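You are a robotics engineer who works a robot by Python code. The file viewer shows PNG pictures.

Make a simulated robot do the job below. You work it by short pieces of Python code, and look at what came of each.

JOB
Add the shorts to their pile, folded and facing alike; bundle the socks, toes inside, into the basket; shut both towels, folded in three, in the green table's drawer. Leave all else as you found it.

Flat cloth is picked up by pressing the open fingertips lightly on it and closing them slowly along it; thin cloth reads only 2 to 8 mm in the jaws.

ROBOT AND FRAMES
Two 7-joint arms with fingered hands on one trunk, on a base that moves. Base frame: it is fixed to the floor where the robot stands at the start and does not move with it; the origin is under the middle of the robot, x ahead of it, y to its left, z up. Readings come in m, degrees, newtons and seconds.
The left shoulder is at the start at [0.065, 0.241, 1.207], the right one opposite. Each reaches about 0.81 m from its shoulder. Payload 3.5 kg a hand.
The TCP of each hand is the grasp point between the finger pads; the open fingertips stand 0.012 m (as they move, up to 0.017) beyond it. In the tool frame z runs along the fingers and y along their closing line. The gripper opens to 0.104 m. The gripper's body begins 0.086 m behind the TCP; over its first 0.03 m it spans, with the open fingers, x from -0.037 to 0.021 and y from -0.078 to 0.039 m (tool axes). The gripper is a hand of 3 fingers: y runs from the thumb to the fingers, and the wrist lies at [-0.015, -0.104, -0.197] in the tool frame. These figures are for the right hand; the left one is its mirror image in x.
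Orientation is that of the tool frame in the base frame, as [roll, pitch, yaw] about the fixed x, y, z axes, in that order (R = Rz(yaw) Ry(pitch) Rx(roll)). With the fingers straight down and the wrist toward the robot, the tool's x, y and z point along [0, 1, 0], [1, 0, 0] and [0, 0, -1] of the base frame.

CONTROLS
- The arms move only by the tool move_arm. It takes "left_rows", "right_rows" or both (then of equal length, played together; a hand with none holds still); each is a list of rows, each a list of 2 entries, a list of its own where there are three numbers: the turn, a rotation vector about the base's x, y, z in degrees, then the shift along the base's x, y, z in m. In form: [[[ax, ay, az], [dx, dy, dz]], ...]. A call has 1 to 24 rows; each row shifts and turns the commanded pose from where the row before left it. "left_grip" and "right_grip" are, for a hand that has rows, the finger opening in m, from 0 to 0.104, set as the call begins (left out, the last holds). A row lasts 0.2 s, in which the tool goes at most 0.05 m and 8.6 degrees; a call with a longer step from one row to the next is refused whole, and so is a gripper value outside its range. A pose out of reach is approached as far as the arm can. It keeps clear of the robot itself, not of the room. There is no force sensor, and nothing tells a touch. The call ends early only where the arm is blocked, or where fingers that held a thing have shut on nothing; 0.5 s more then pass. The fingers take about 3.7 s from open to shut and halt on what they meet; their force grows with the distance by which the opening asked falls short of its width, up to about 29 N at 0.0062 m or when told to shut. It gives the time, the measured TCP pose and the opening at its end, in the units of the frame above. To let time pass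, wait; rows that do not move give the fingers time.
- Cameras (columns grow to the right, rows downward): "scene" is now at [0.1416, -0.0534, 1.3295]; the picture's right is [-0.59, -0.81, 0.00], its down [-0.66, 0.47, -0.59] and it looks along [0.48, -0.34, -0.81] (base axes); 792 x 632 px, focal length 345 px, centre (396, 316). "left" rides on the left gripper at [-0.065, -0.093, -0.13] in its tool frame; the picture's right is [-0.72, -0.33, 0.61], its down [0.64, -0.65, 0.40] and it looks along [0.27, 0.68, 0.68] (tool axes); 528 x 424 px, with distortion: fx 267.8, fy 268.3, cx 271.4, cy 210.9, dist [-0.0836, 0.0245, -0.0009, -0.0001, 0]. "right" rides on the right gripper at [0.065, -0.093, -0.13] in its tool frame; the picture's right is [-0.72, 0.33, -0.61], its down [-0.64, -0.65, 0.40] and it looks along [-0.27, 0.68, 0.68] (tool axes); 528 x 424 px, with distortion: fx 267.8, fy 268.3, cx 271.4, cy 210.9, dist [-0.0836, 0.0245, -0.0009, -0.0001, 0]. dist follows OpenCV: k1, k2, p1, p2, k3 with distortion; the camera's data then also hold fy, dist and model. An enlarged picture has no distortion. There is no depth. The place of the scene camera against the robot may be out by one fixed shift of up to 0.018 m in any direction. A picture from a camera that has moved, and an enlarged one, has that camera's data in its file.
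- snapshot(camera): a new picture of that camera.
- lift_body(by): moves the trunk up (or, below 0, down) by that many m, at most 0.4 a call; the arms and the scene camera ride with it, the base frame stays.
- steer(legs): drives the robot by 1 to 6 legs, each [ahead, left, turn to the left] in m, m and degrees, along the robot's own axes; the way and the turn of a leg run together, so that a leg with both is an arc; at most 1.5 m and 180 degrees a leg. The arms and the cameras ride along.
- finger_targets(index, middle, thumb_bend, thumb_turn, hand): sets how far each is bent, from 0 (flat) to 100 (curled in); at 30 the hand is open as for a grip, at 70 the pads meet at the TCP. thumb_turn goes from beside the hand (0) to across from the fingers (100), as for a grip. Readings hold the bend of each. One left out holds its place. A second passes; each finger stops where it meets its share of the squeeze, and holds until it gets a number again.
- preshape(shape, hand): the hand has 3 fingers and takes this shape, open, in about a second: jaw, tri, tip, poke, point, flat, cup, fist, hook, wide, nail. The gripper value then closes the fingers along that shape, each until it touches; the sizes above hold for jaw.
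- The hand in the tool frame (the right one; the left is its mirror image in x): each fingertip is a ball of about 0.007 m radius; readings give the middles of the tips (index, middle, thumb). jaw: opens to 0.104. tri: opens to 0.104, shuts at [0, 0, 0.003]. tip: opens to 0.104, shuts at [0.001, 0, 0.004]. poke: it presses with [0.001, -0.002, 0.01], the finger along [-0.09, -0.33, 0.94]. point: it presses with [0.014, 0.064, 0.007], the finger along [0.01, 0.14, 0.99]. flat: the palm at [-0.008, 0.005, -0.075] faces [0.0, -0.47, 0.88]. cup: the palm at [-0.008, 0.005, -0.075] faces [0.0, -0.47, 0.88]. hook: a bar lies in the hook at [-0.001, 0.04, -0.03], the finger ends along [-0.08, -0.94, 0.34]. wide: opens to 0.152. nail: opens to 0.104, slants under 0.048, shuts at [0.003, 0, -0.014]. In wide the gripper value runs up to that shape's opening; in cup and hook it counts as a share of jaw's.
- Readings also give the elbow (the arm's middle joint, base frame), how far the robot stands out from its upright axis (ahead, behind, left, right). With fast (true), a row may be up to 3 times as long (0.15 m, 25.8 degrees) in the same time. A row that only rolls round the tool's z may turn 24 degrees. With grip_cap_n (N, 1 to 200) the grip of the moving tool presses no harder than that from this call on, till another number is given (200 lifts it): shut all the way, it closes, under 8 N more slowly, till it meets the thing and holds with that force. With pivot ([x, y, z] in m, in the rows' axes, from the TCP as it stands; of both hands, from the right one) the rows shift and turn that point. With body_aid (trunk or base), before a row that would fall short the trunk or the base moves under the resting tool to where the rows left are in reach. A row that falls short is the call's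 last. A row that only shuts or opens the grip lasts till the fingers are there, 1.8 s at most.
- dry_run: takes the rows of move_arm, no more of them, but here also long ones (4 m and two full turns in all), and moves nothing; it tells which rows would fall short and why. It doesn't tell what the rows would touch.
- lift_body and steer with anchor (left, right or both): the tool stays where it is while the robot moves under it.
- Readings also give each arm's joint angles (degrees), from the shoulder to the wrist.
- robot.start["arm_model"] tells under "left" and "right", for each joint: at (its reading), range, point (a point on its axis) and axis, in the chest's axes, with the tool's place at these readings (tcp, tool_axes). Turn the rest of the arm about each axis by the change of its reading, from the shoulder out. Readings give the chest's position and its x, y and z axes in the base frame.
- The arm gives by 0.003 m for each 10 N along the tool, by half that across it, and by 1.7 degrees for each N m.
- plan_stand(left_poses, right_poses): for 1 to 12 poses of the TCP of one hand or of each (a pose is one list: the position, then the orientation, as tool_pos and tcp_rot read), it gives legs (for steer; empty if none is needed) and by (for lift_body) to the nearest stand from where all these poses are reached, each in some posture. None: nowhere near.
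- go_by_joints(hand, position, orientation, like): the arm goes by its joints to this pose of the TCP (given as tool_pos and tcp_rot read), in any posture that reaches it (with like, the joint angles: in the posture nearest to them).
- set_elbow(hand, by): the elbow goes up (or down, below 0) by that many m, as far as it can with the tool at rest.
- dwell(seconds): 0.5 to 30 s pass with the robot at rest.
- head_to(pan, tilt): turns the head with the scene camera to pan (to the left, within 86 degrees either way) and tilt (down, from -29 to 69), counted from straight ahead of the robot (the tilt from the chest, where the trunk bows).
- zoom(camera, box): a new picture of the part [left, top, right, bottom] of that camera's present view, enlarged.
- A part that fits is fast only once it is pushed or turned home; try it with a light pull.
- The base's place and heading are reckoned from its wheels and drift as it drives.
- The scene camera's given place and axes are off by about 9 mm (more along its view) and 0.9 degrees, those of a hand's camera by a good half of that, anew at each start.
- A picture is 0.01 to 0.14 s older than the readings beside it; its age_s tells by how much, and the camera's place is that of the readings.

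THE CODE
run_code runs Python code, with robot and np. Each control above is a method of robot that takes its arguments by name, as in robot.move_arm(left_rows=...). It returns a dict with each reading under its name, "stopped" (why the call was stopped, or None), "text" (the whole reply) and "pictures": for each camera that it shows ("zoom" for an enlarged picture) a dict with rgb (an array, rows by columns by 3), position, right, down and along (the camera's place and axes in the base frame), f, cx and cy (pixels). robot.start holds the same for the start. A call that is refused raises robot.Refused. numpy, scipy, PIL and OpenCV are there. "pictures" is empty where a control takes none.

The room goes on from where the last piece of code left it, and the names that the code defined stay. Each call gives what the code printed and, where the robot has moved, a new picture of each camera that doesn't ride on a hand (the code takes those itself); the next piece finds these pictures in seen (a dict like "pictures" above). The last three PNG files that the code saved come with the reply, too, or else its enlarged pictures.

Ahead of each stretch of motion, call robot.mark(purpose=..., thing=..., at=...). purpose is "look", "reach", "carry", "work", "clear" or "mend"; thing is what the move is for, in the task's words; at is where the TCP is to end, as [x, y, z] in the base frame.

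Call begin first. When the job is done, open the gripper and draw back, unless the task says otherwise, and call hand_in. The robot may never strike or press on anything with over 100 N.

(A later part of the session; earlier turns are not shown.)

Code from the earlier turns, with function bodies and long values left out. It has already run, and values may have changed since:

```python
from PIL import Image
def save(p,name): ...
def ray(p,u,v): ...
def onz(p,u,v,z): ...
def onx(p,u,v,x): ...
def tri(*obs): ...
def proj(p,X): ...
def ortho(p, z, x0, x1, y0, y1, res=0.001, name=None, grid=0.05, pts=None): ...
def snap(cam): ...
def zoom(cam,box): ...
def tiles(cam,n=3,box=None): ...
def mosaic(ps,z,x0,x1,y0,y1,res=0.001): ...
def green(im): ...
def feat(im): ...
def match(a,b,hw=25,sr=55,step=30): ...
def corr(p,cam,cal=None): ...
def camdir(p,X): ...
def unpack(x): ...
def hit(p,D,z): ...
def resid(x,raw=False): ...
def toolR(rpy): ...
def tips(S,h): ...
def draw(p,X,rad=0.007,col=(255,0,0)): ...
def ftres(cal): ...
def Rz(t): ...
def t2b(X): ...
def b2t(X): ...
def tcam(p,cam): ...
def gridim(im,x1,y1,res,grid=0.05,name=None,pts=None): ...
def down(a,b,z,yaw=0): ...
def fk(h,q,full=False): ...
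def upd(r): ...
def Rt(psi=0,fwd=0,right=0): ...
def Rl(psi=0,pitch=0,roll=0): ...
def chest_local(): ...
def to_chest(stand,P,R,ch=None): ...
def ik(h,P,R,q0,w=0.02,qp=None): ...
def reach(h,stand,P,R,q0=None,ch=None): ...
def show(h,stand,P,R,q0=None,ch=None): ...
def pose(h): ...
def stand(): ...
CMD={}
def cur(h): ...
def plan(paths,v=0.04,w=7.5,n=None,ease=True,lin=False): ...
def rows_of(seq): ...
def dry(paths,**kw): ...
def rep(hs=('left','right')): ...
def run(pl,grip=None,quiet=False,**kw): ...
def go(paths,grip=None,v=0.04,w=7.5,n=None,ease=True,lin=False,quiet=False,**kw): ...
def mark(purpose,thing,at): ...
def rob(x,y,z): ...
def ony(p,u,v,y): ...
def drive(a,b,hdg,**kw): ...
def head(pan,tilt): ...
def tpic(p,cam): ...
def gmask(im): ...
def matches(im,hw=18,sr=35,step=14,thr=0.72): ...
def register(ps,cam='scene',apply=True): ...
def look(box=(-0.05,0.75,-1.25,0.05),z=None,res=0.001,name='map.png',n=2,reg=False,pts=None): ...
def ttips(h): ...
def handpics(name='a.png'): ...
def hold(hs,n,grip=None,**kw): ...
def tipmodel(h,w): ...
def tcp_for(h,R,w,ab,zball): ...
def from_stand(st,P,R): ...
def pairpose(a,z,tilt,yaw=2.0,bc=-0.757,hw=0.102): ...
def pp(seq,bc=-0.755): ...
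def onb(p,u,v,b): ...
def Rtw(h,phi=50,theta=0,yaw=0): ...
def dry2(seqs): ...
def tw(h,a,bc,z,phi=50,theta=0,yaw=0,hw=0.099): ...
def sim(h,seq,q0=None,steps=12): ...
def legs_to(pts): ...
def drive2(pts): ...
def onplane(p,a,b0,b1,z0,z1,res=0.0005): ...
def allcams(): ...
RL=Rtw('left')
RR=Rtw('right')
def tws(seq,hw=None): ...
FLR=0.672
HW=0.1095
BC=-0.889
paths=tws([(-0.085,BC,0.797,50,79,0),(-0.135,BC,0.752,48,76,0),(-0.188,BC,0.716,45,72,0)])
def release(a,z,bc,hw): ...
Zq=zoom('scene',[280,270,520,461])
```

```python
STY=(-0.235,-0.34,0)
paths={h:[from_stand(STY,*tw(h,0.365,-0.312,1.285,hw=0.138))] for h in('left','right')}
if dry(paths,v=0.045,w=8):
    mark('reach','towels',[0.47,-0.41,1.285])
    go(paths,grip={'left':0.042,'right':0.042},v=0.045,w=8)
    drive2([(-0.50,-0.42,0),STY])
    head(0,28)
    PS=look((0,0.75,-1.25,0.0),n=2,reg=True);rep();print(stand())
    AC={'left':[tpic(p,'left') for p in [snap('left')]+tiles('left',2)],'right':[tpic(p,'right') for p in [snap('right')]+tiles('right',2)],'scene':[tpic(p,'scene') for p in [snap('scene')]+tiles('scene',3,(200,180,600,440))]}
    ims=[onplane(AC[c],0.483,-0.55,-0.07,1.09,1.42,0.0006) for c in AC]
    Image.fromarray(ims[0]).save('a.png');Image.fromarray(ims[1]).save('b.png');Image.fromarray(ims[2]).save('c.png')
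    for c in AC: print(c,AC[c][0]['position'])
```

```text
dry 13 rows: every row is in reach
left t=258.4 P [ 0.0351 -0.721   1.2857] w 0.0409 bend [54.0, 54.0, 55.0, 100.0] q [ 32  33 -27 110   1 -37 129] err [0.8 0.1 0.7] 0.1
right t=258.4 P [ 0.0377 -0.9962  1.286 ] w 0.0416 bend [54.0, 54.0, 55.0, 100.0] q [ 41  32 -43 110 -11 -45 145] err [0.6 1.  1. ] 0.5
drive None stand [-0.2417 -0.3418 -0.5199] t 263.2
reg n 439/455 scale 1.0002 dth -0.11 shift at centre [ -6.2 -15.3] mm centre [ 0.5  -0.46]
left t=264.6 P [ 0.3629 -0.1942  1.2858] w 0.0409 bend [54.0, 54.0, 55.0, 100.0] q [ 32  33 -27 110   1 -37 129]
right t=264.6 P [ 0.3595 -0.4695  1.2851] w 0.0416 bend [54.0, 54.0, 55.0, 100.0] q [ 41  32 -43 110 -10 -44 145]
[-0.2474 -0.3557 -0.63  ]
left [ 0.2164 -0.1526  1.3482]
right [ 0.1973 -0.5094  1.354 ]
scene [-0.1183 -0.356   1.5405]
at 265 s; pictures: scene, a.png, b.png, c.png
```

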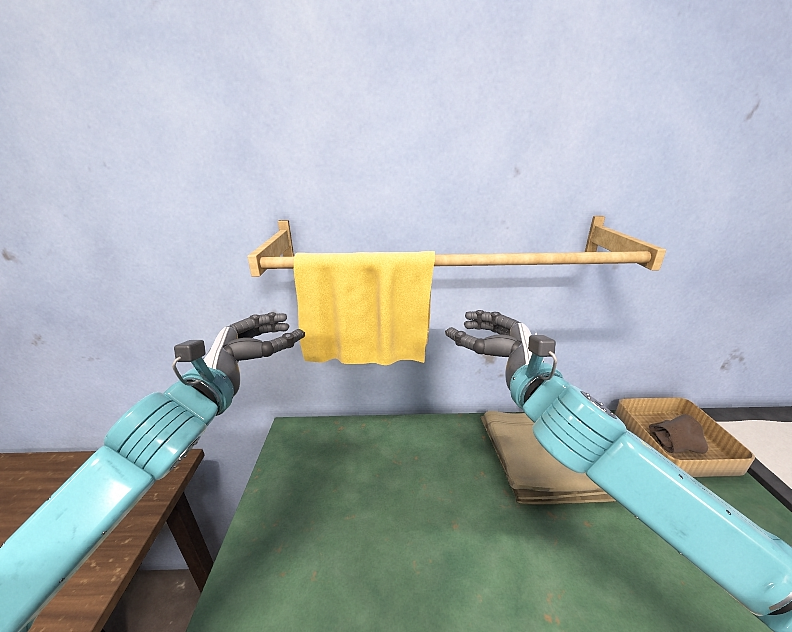

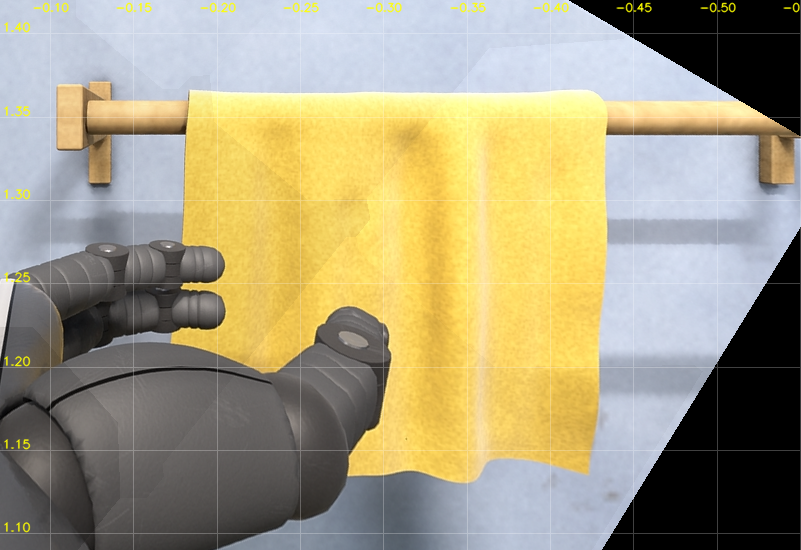

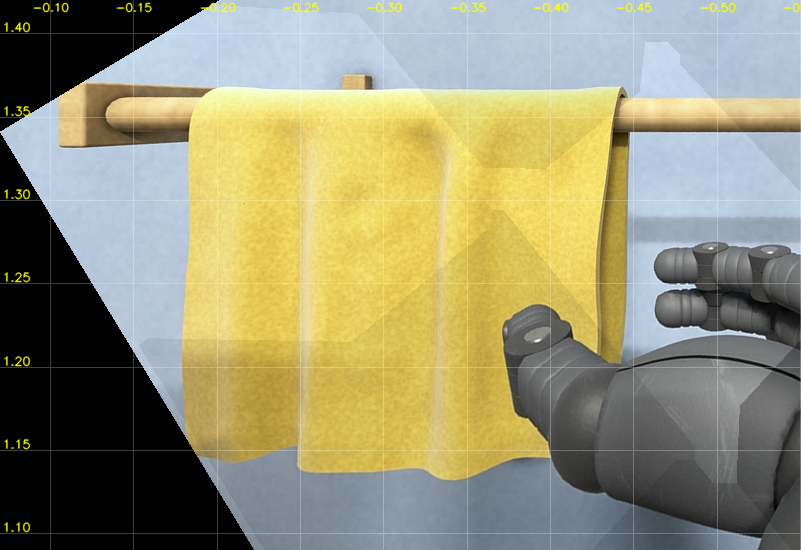

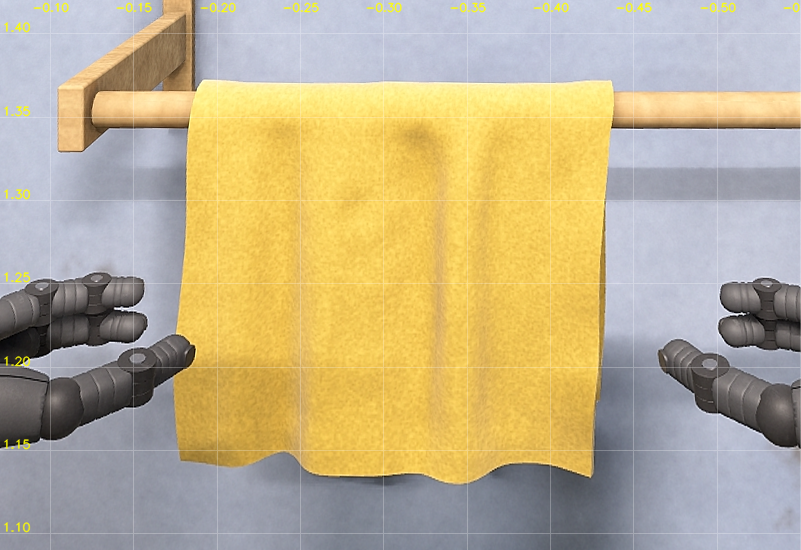

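```python
GL=np.array([0.479,-0.207,1.286]);GR=np.array([0.476,-0.406,1.283])
paths={'left':[(GL+[-0.04,0.032,0],RL),(GL+[0,0.030,0],RL)],'right':[(GR+[-0.04,-0.036,0],RR),(GR+[0,-0.031,0],RR)]}
if dry(paths):
    a_=plan(paths,v=0.025);CM=dict(CMD);CMD.update({h:a_[h][-1] for h in a_})
    b_=plan({'left':[(GL,RL)],'right':[(GR,RR)]},v=0.009);CMD.clear();CMD.update(CM)
    run({h:a_[h]+b_[h][1:] for h in a_})
    handpics('a.png')
    save(zoom('scene',[240,220,500,427]),'b.png')
```

```text
dry 5 rows: every row is in reach
left t=267.5 P [ 0.4792 -0.2071  1.2862] w 0.0409 bend [54.0, 54.0, 55.0, 100.0] q [ 51  22 -34  76   5 -24 124] err [ 0.2 -0.1  0.2] 0.2
right t=267.5 P [ 0.4758 -0.4054  1.2833] w 0.0416 bend [54.0, 54.0, 55.0, 100.0] q [ 56  12 -45  72 -15 -29 144] err [-0.2  0.6  0.3] 0.3
at 267 s; pictures: scene, a.png, b.png
```

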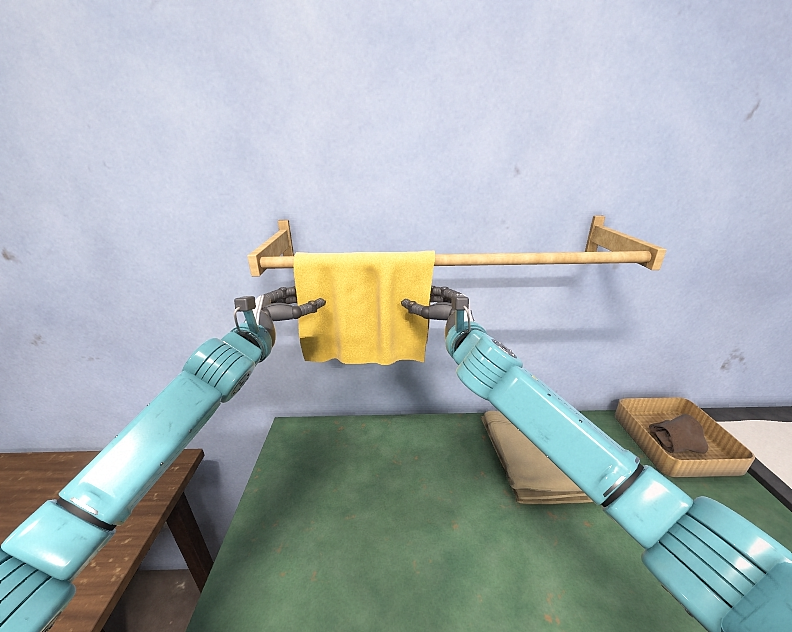

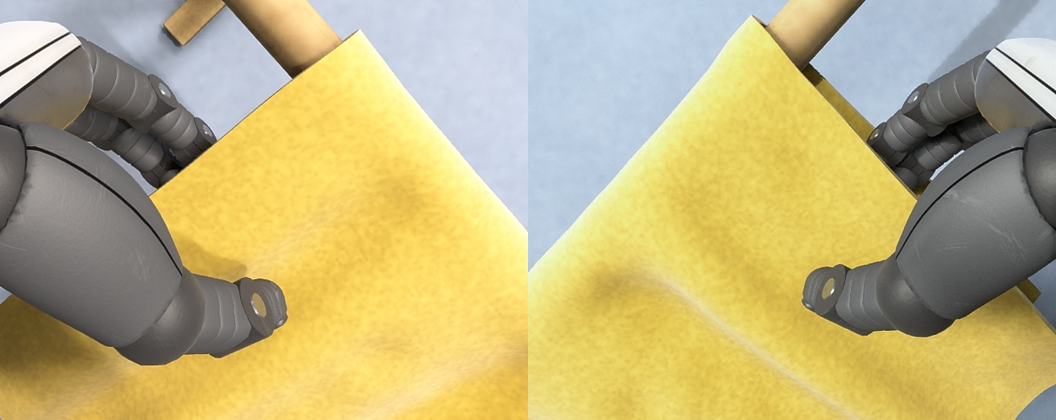

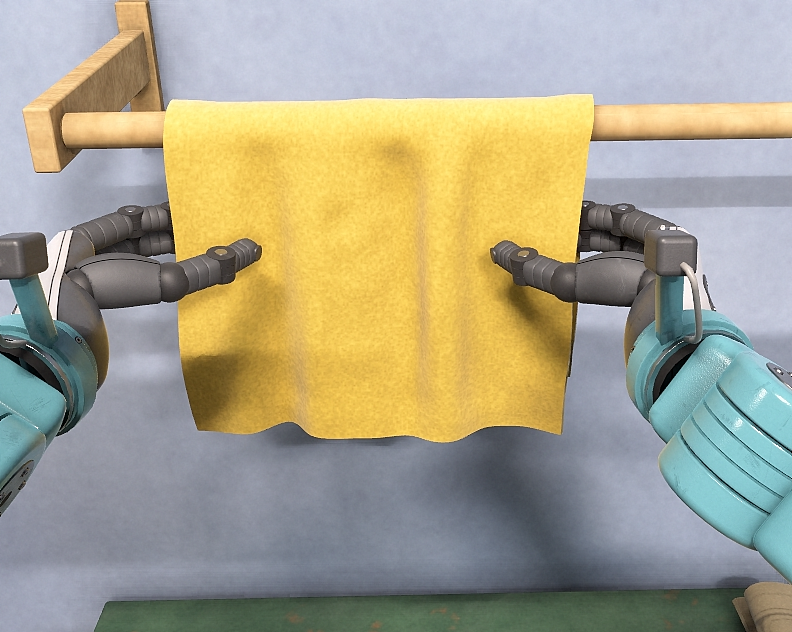

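```python
hold(['left','right'],8,{'left':0,'right':0})
handpics('a.png')
mark('carry','towels',[0.25,-0.41,1.58])
bc=-0.3065;HW=0.106
go({'left':[(GL+[-0.035,0.002,0.006],RL),tw('left',0.42,bc,1.312,hw=0.103)],'right':[(GR+[-0.033,-0.002,0.008],RR),tw('right',0.42,bc,1.312,hw=0.103)]},v=0.018)
Image.fromarray(np.hstack([snap('left')['rgb'],snap('right')['rgb']]).astype(np.uint8)).save('b.png')
save(zoom('scene',[240,220,500,427]),'c.png')
```

```text
left t=271.4 P [ 0.4792 -0.2071  1.2863] w 0.0000 bend [69.0, 72.0, 70.0, 100.0] q [ 51  22 -34  76   5 -24 124] err [ 0.2 -0.1  0.3] 0.2
right t=271.4 P [ 0.4757 -0.4056  1.2831] w 0.0000 bend [68.0, 70.0, 70.0, 100.0] q [ 56  12 -45  72 -15 -29 144] err [-0.3  0.4  0.1] 0.3
left t=273.6 P [ 0.4199 -0.2037  1.3117] w 0.0000 bend [69.0, 72.0, 70.0, 100.0] q [ 44  28 -31  97   5 -35 126] err [-0.1 -0.2 -0.3] 0.2
right t=273.6 P [ 0.4199 -0.4091  1.3117] w 0.0000 bend [68.0, 70.0, 70.0, 100.0] q [ 52  19 -46  92 -10 -42 142] err [-0.1  0.4 -0.3] 0.3
at 275 s; pictures: scene, a.png, b.png, c.png
```

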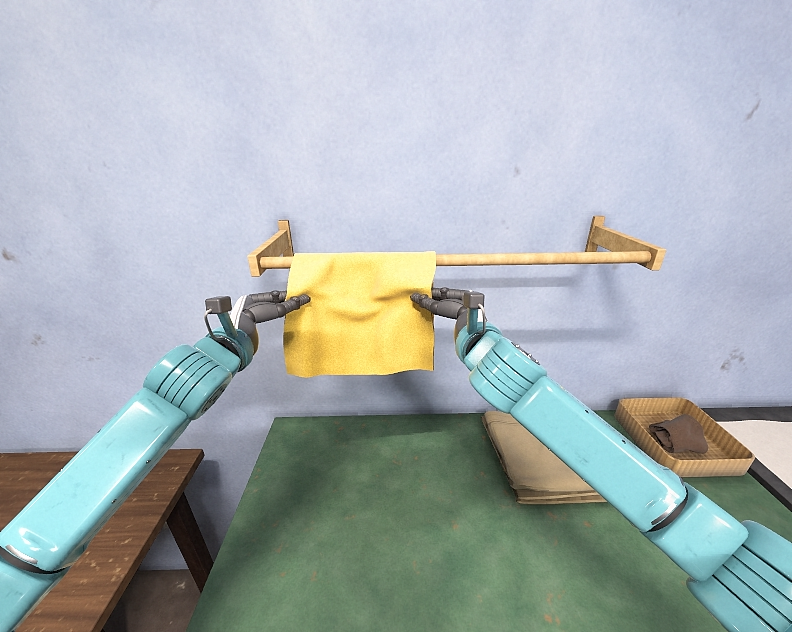

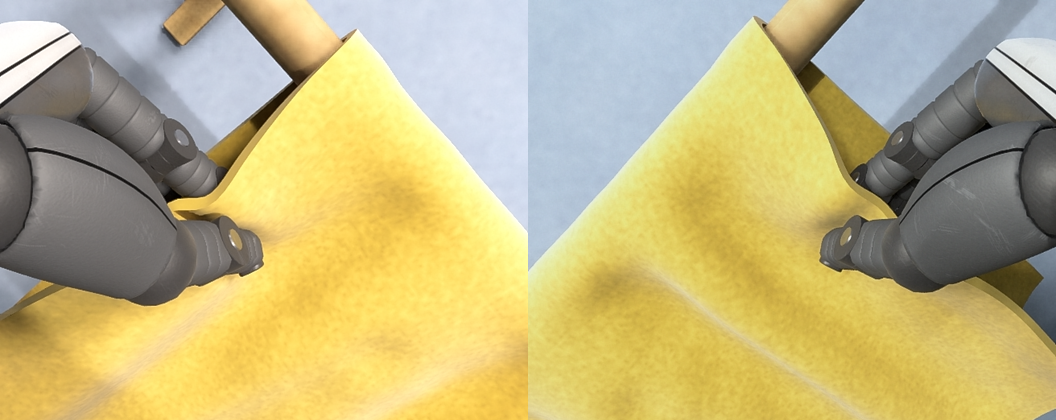

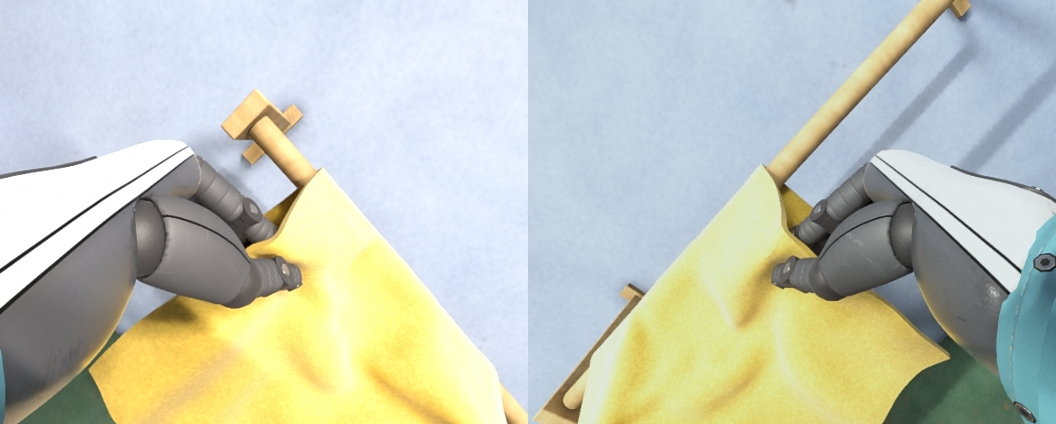

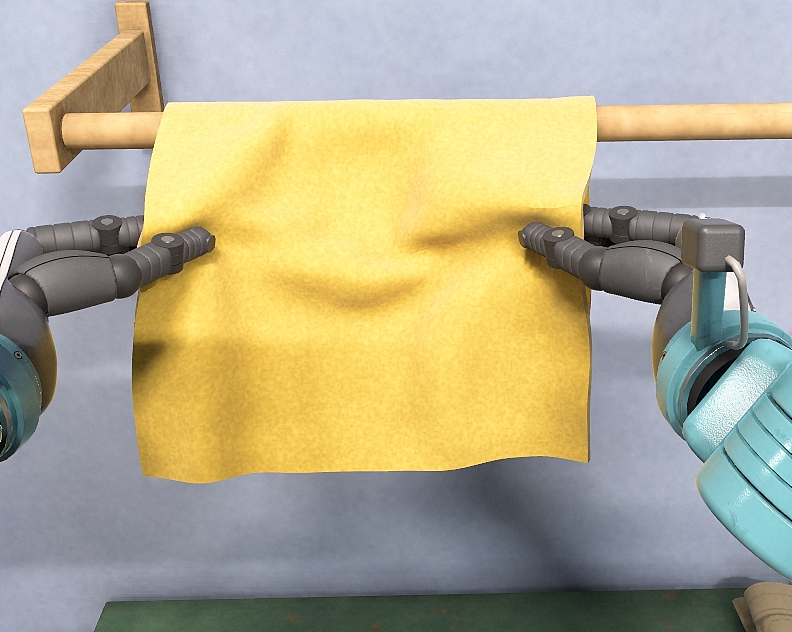

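```python
HW=0.109
paths=tws([(0.38,bc,1.39,50,0,0),(0.32,bc,1.50,50,-5,0),(0.275,bc,1.575,50,-10,0),(0.25,bc,1.585,50,-11,0)])
if dry(paths):
    go(paths,v=0.028)
    Pq=snap('scene');q=tpic(Pq,'scene')
    im=onplane([tpic(p,'scene') for p in [Pq]+tiles('scene',2,(200,30,560,340))],0.25,-0.52,-0.10,1.22,1.68,0.0006);Image.fromarray(im).save('a.png')
    Image.fromarray(np.hstack([snap('left')['rgb'],snap('right')['rgb']]).astype(np.uint8)).save('b.png')
```

```text
dry 10 rows: every row is in reach
left t=278.8 P [ 0.2499 -0.1979  1.5849] w 0.0000 bend [69.0, 72.0, 70.0, 100.0] q [ 71  35 -23 128  24 -77 126] err [-0.1 -0.4 -0.1] 0.3
right t=278.8 P [ 0.2498 -0.4152  1.5845] w 0.0000 bend [68.0, 70.0, 70.0, 100.0] q [ 79  21 -38 124  10 -84 132] err [-0.2  0.3 -0.5] 0.3
at 280 s; pictures: scene, a.png, b.png
```

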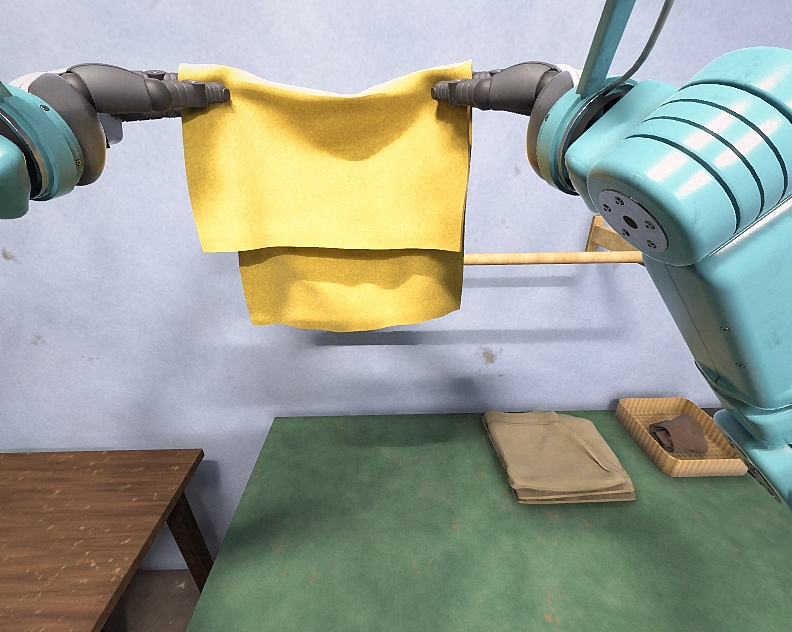

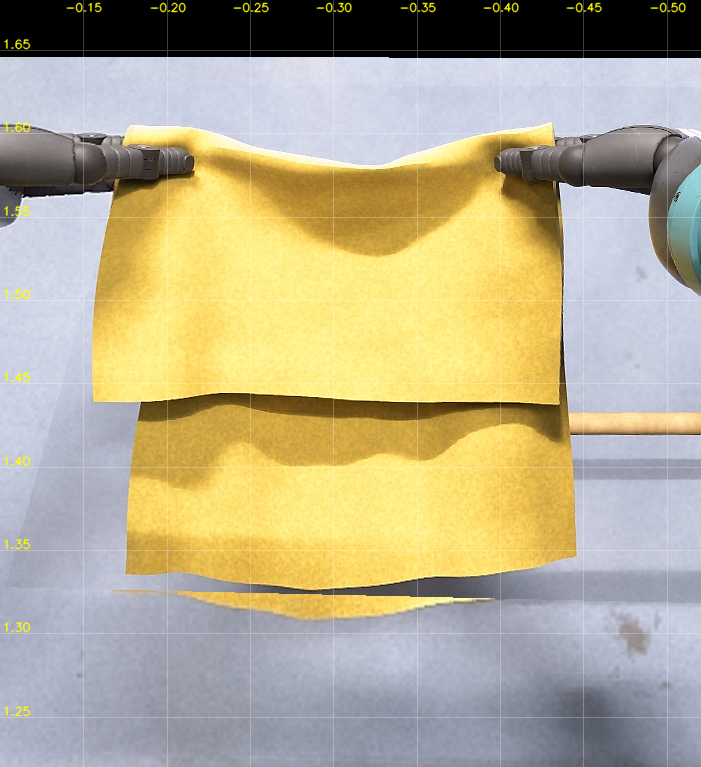

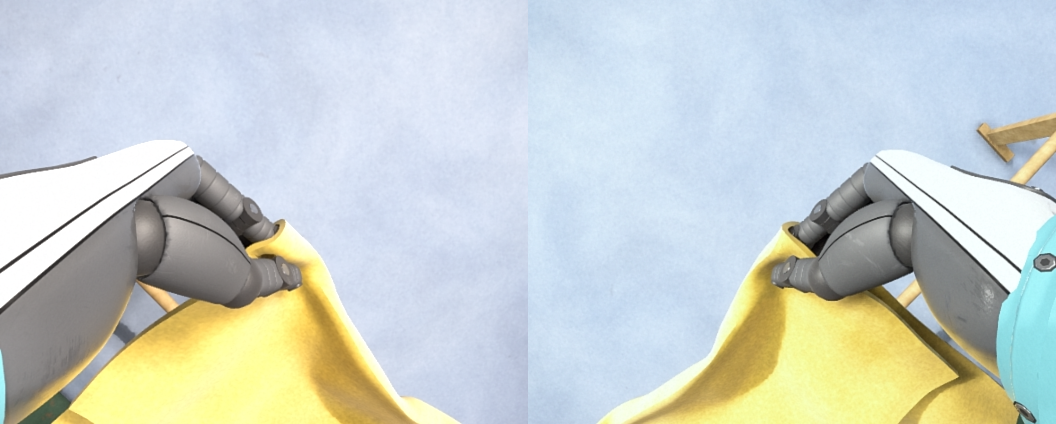

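```python
HW=0.1125;STD=(-0.566,-0.888,0);BC=-0.888
seq=[(-0.10,BC,1.35,50,15,0),(-0.17,BC,1.12,50,55,0)]
paths={h:[from_stand(STD,*tw(h,*q,hw=HW)) for q in seq] for h in('left','right')}
if dry(paths):
    mark('carry','towels',[-0.215,-1.0,0.99])
    go(paths,v=0.035,w=6)
    head(0,62)
    drive2([(-0.50,-0.44,0),STD])
    PS=look((-0.4,0.5,-1.25,-0.5),n=2,reg=True);rep();print(stand())
    save(zoom('scene',[226,200,566,471]),'a.png')
```

```text
dry 14 rows: left hand would fall short: row 7, 8, 9, 10, 11 (row 7: joint 4 at its end (1 is at the shoulder); short by 0.01 m and 1.0 degrees; another posture of the arm reaches the last pose; with body_aid the robot looks for a place from which the rows are in reach) | right hand would fall short: row 7, 8, 9, 10, 11 (row 7: joint 4 at its end (1 is at the shoulder); short by 0.016 m and 2.0 degrees; another posture of the arm reaches the last pose; with body_aid the robot looks for a place from which the rows are in reach)
at 283 s; pictures: scene
```

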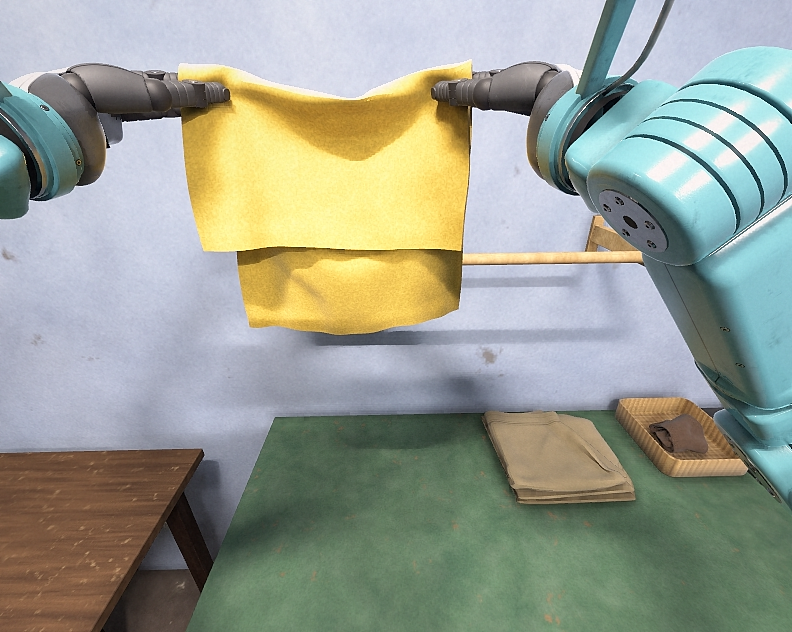

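```python
seq=[(-0.07,BC,1.35,50,15,0),(-0.145,BC,1.115,50,56,0)]
paths={h:[from_stand(STD,*tw(h,*q,hw=HW)) for q in seq] for h in('left','right')}
if dry(paths):
    mark('carry','towels',[-0.215,-1.0,0.99])
    go(paths,v=0.035,w=6)
    head(0,62)
    drive2([(-0.50,-0.44,0),STD])
    PS=look((-0.4,0.5,-1.25,-0.5),n=2,reg=True);rep();print(stand())
    save(zoom('scene',[226,200,566,471]),'a.png')
```

```text
dry 14 rows: every row is in reach
left t=287.1 P [ 0.1745 -0.2482  1.1148] w 0.0000 bend [69.0, 72.0, 70.0, 100.0] q [ 28  37 -39 135  30 -92 144] err [-0.3 -0.4 -0.2] 0.3
right t=287.1 P [ 0.1724 -0.4726  1.1149] w 0.0000 bend [69.0, 70.0, 70.0, 100.0] q [ 29  40 -41 135  32 -90 146] err [ 0.1  0.2 -0.1] 0.3
drive None stand [-0.5702 -0.8975 -0.53  ] t 293.3
reg n 433/515 scale 0.9994 dth 0.08 shift at centre [ 4.9 10.4] mm centre [ 0.39 -0.69]
left t=293.3 P [-0.1464 -0.7768  1.1149] w 0.0000 bend [69.0, 72.0, 70.0, 100.0] q [ 28  37 -39 135  30 -92 144]
right t=293.3 P [-0.1469 -1.0014  1.1148] w 0.0000 bend [69.0, 70.0, 70.0, 100.0] q [ 29  40 -41 135  32 -90 146]
[-0.565  -0.8885 -0.4489]
at 295 s; pictures: scene, map.png, a.png
```

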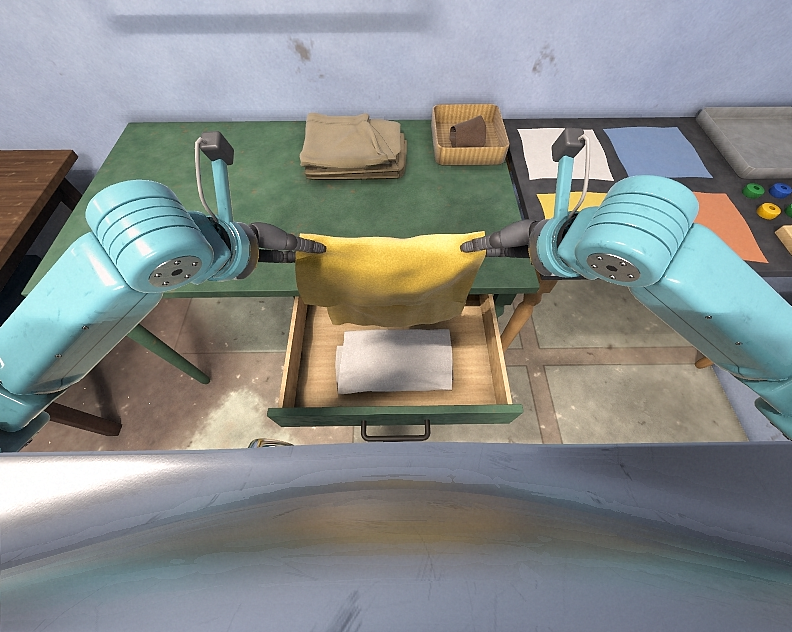

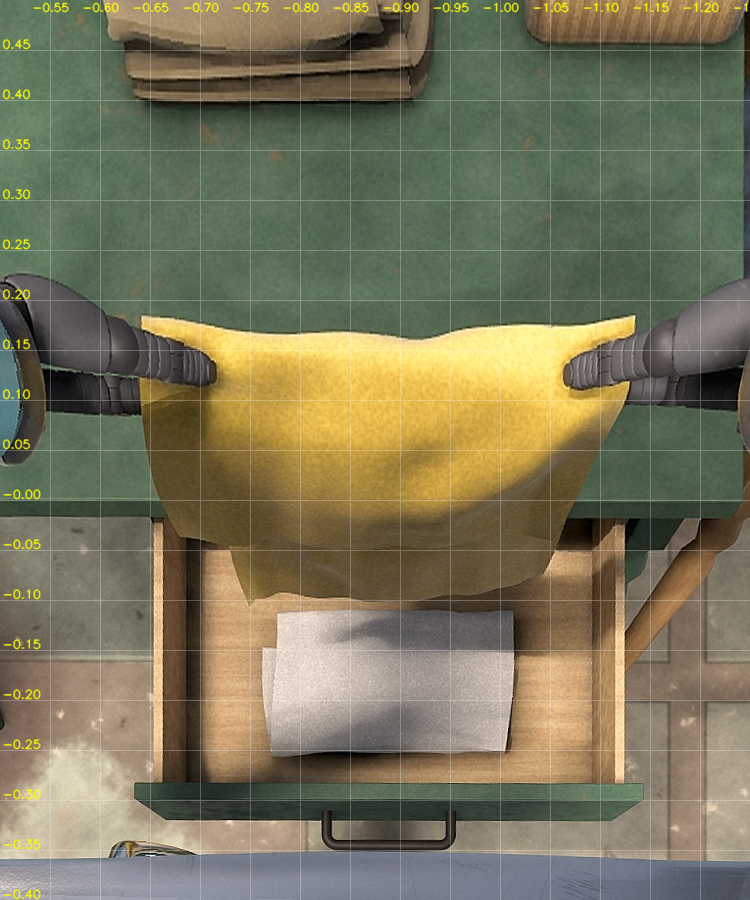

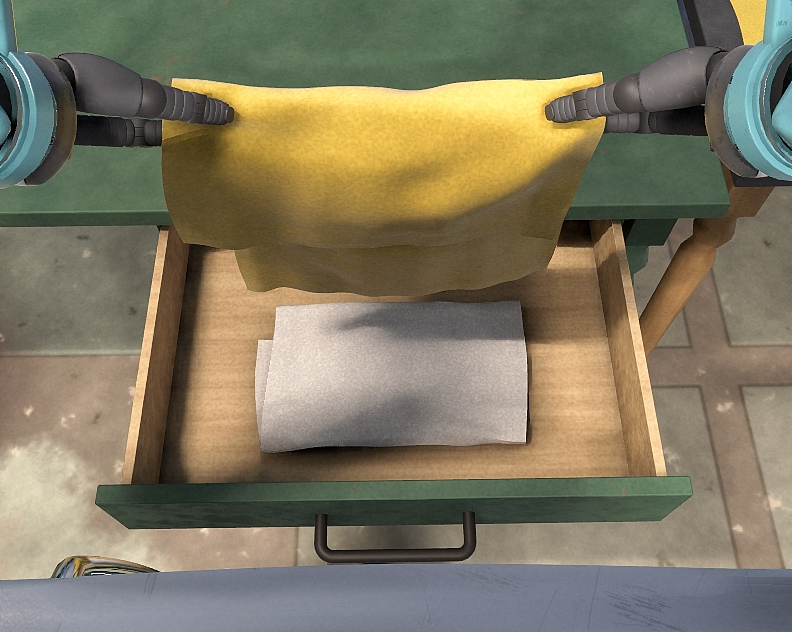

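```python
BC=-0.887
paths=tws([(-0.185,BC,1.06,50,66,0),(-0.224,BC,0.997,50,76,0)])
if dry(paths):
    go(paths,v=0.018,w=4)
    Zq=zoom('scene',[260,250,540,473]);tZq=tpic(Zq,'scene');save(Zq,'a.png')
    Image.fromarray(np.hstack([snap('left')['rgb'],snap('right')['rgb']]).astype(np.uint8)).save('b.png')
    PS=look((-0.32,0.05,-1.16,-0.62),z=0.695,res=0.0006,n=3)
```

```text
dry 5 rows: every row is in reach
left t=297.9 P [-0.2239 -0.7743  0.9966] w 0.0000 bend [69.0, 72.0, 70.0, 100.0] q [ 15  39 -42 129  35 -88 145] err [ 0.1  0.2 -0.4] 0.2
right t=297.9 P [-0.2239 -0.999   0.997 ] w 0.0000 bend [69.0, 70.0, 70.0, 100.0] q [ 18  41 -45 129  36 -86 147] err [0.1 0.5 0. ] 0.4
at 299 s; pictures: scene, a.png, b.png, map.png
```

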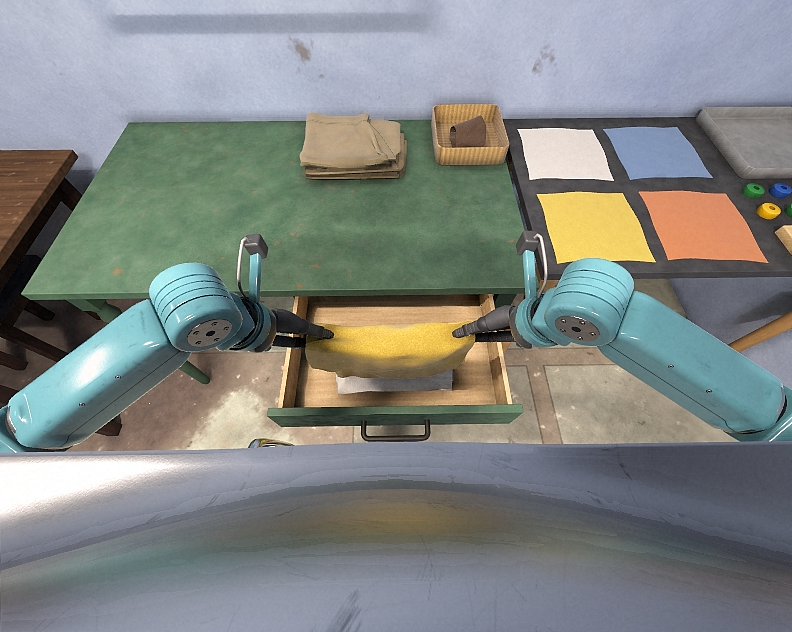

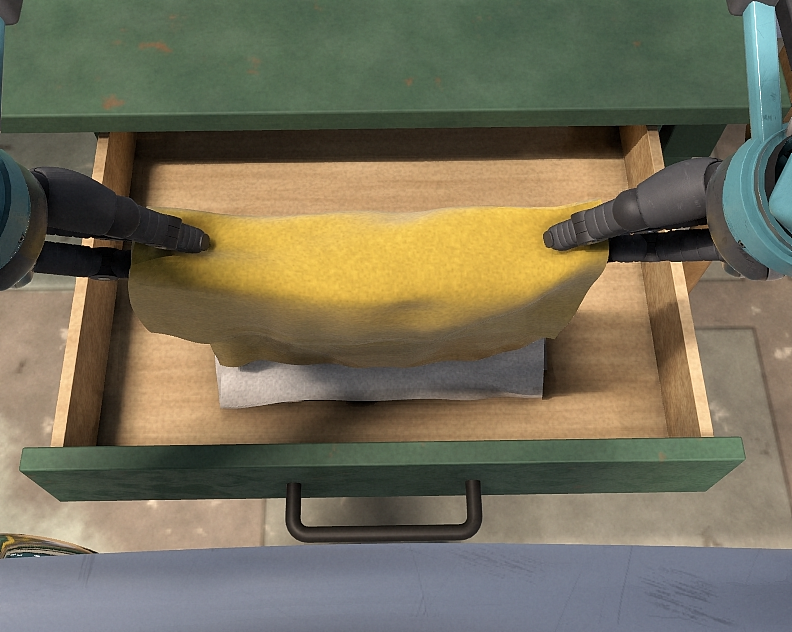

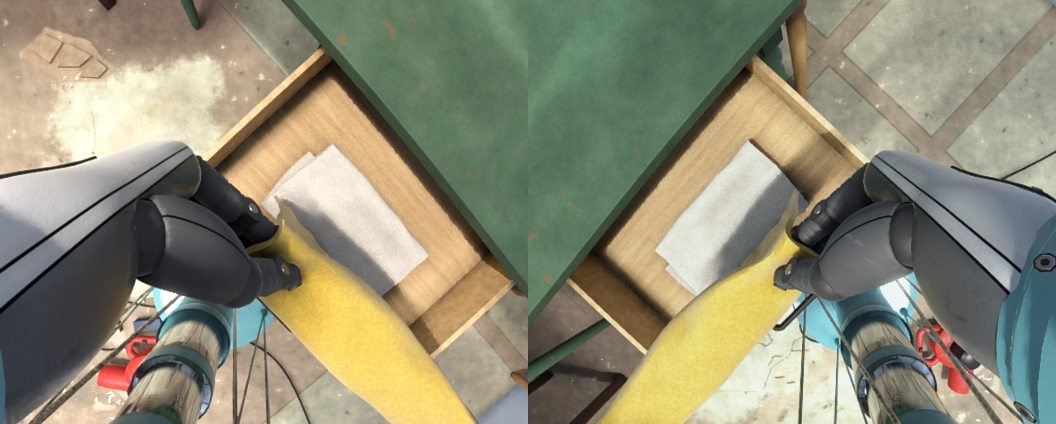

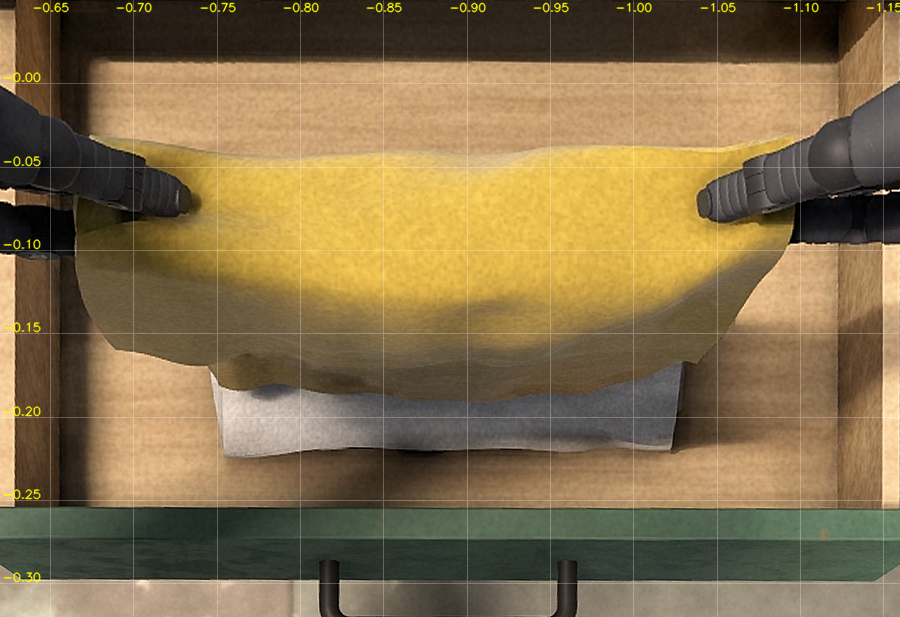

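```python
mark('work','towels',[-0.055,-1.0,0.835])
paths=tws([(-0.200,BC,1.000,50,76,0),(-0.178,BC,0.975,50,77,0),(-0.12,BC,0.908,50,79,0),(-0.056,BC,0.838,50,80,0)])
if dry(paths):
    go(paths,v=0.016,w=4)
    Zq=zoom('scene',[260,230,540,453]);tZq=tpic(Zq,'scene');save(Zq,'a.png')
    Image.fromarray(np.hstack([snap('left')['rgb'],snap('right')['rgb']]).astype(np.uint8)).save('b.png')
    PS=look((-0.32,0.05,-1.16,-0.62),z=0.697,res=0.0006,n=3)
```

```text
dry 8 rows: every row is in reach
left t=303.2 P [-0.0558 -0.7741  0.8374] w 0.0000 bend [69.0, 72.0, 70.0, 100.0] q [ 36  14 -45  55  43 -61 111] err [ 0.2  0.4 -0.6] 0.3
right t=303.2 P [-0.0556 -0.9989  0.8374] w 0.0000 bend [69.0, 70.0, 70.0, 100.0] q [ 36  15 -48  55  44 -60 112] err [ 0.4  0.6 -0.6] 0.2
at 304 s; pictures: scene, a.png, b.png, map.png
```

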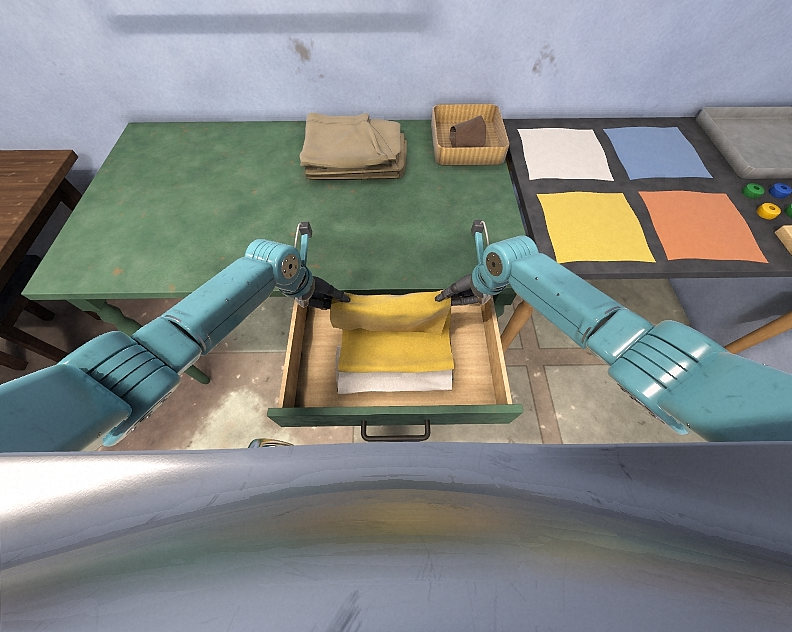

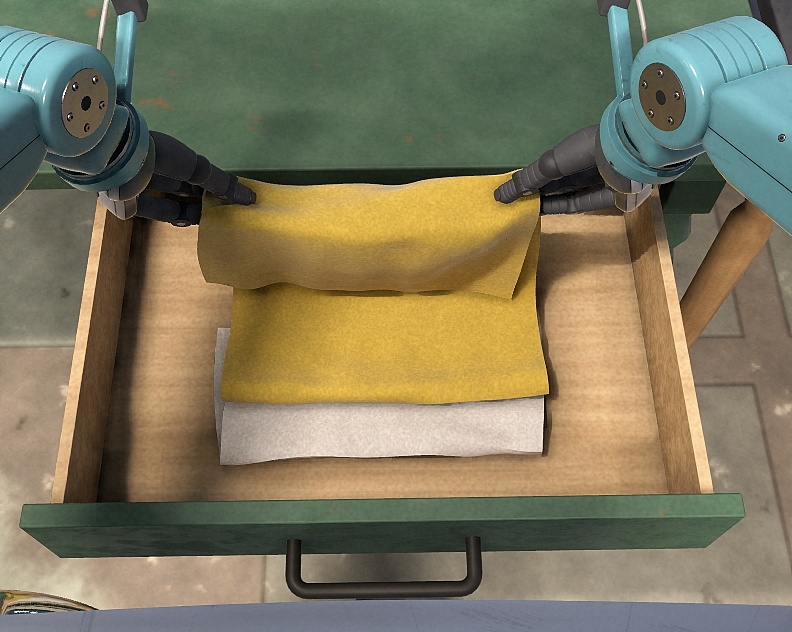

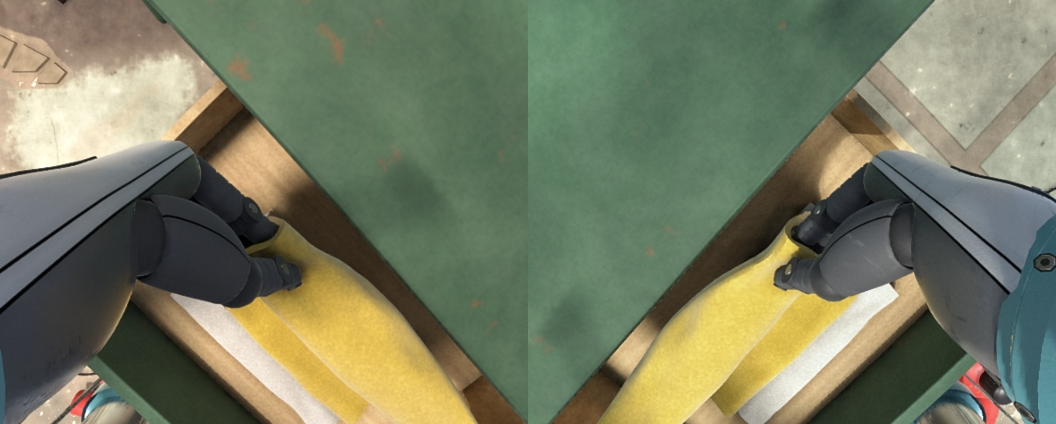

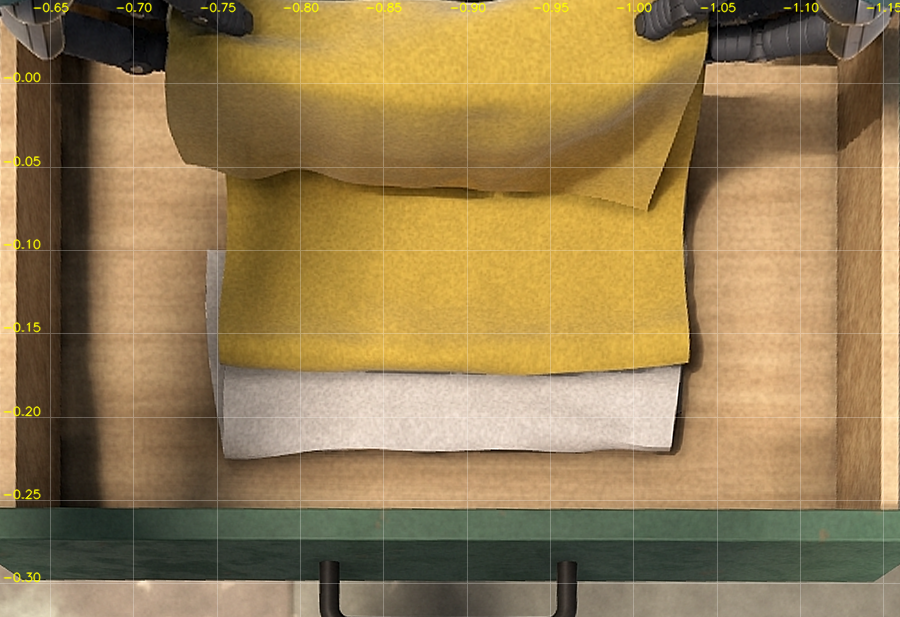

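```python
save(zoom('scene',[330,340,462,445]),'a.png')
a=zoom('left',[200,280,380,424]);b=zoom('right',[150,280,330,424])
Image.fromarray(np.hstack([a['rgb'][:420],b['rgb'][:420]]).astype(np.uint8)).save('b.png')
tl_=tpic(snap('left'),'left');tr_=tpic(snap('right'),'right')
print('B right corner',tri((tZq,549,393),(tl_,364,407),(tr_,333,296)))
print('B left corner',tri((tZq,222,401),(tr_,183,398)))
print('white near-right',tri((tZq,542,452),(tr_,369,300)))
```

```text
B right corner (array([-0.157 , -1.0146,  0.7115]), array([0.022 , 0.024 , 0.0236]))
B left corner (array([-0.1488, -0.7389,  0.6698]), array([0.0127, 0.0127]))
white near-right (array([-0.2175, -1.0198,  0.6949]), array([0.0028, 0.0028]))
at 304 s; pictures: a.png, b.png
```

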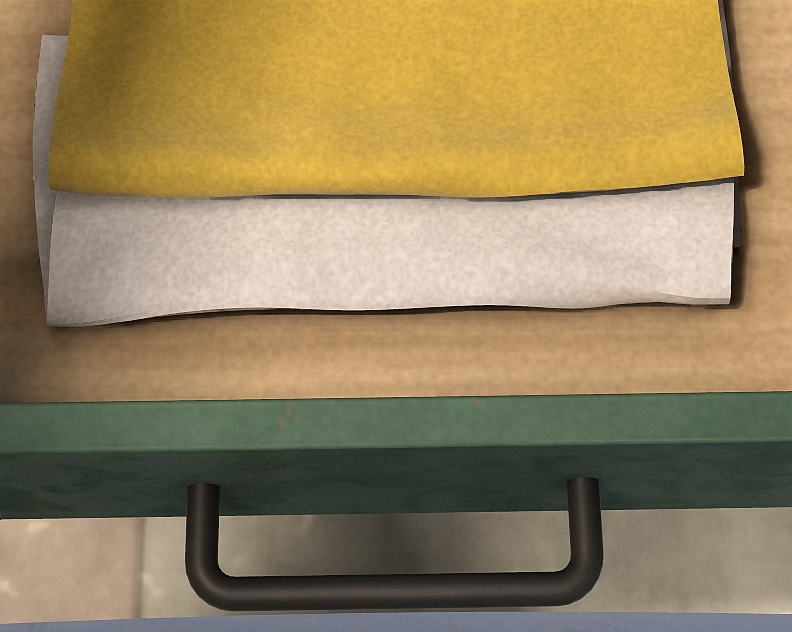

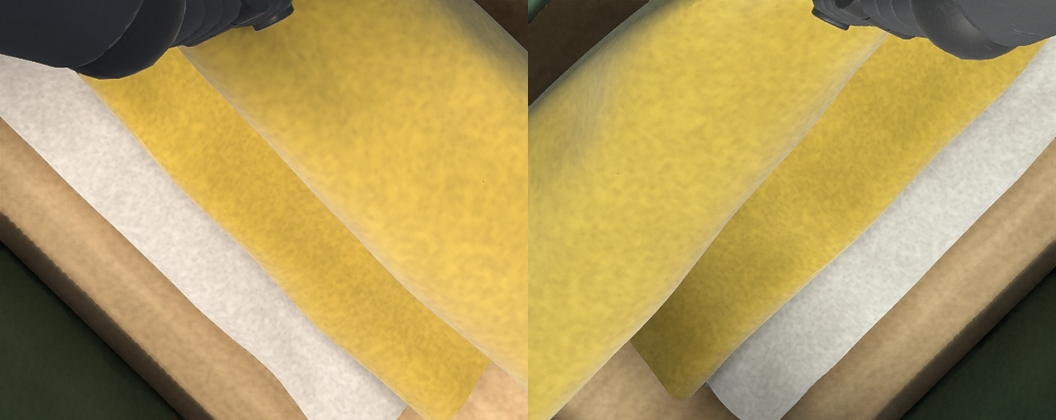

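```python
mark('mend','towels',[-0.24,-1.0,1.03])
paths=tws([(-0.12,BC,0.912,50,79,0),(-0.175,BC,0.985,50,76,0),(-0.192,BC,1.03,50,73,0),(-0.238,BC,1.035,50,73,0)])
if dry(paths):
    pl=plan({h:q[:3] for h,q in paths.items()},v=0.02,w=4);CM=dict(CMD);CMD.update({h:pl[h][-1] for h in pl})
    p2=plan({h:q[3:] for h,q in paths.items()},n=5,ease=False);CMD.update(CM)
    run({h:pl[h]+p2[h][1:] for h in pl})
    Zq=zoom('scene',[290,290,510,465]);tZq=tpic(Zq,'scene');save(Zq,'a.png')
    Lq=snap('left');Rq=snap('right')
    Image.fromarray(np.hstack([Lq['rgb'],Rq['rgb']]).astype(np.uint8)).save('b.png')
    PS=look((-0.32,0.05,-1.16,-0.62),z=0.697,res=0.0006,n=3)
```

```text
dry 9 rows: every row is in reach
left t=307.9 P [-0.2375 -0.7742  1.0342] w 0.0000 bend [69.0, 72.0, 70.0, 100.0] q [ 16  40 -41 137  34 -94 148] err [ 0.5  0.3 -0.8] 0.2
right t=307.9 P [-0.2379 -0.9996  1.035 ] w 0.0000 bend [69.0, 70.0, 70.0, 100.0] q [ 18  43 -44 138  36 -91 150] err [ 0.1 -0.1  0. ] 0.2
at 310 s; pictures: scene, a.png, b.png, map.png
```

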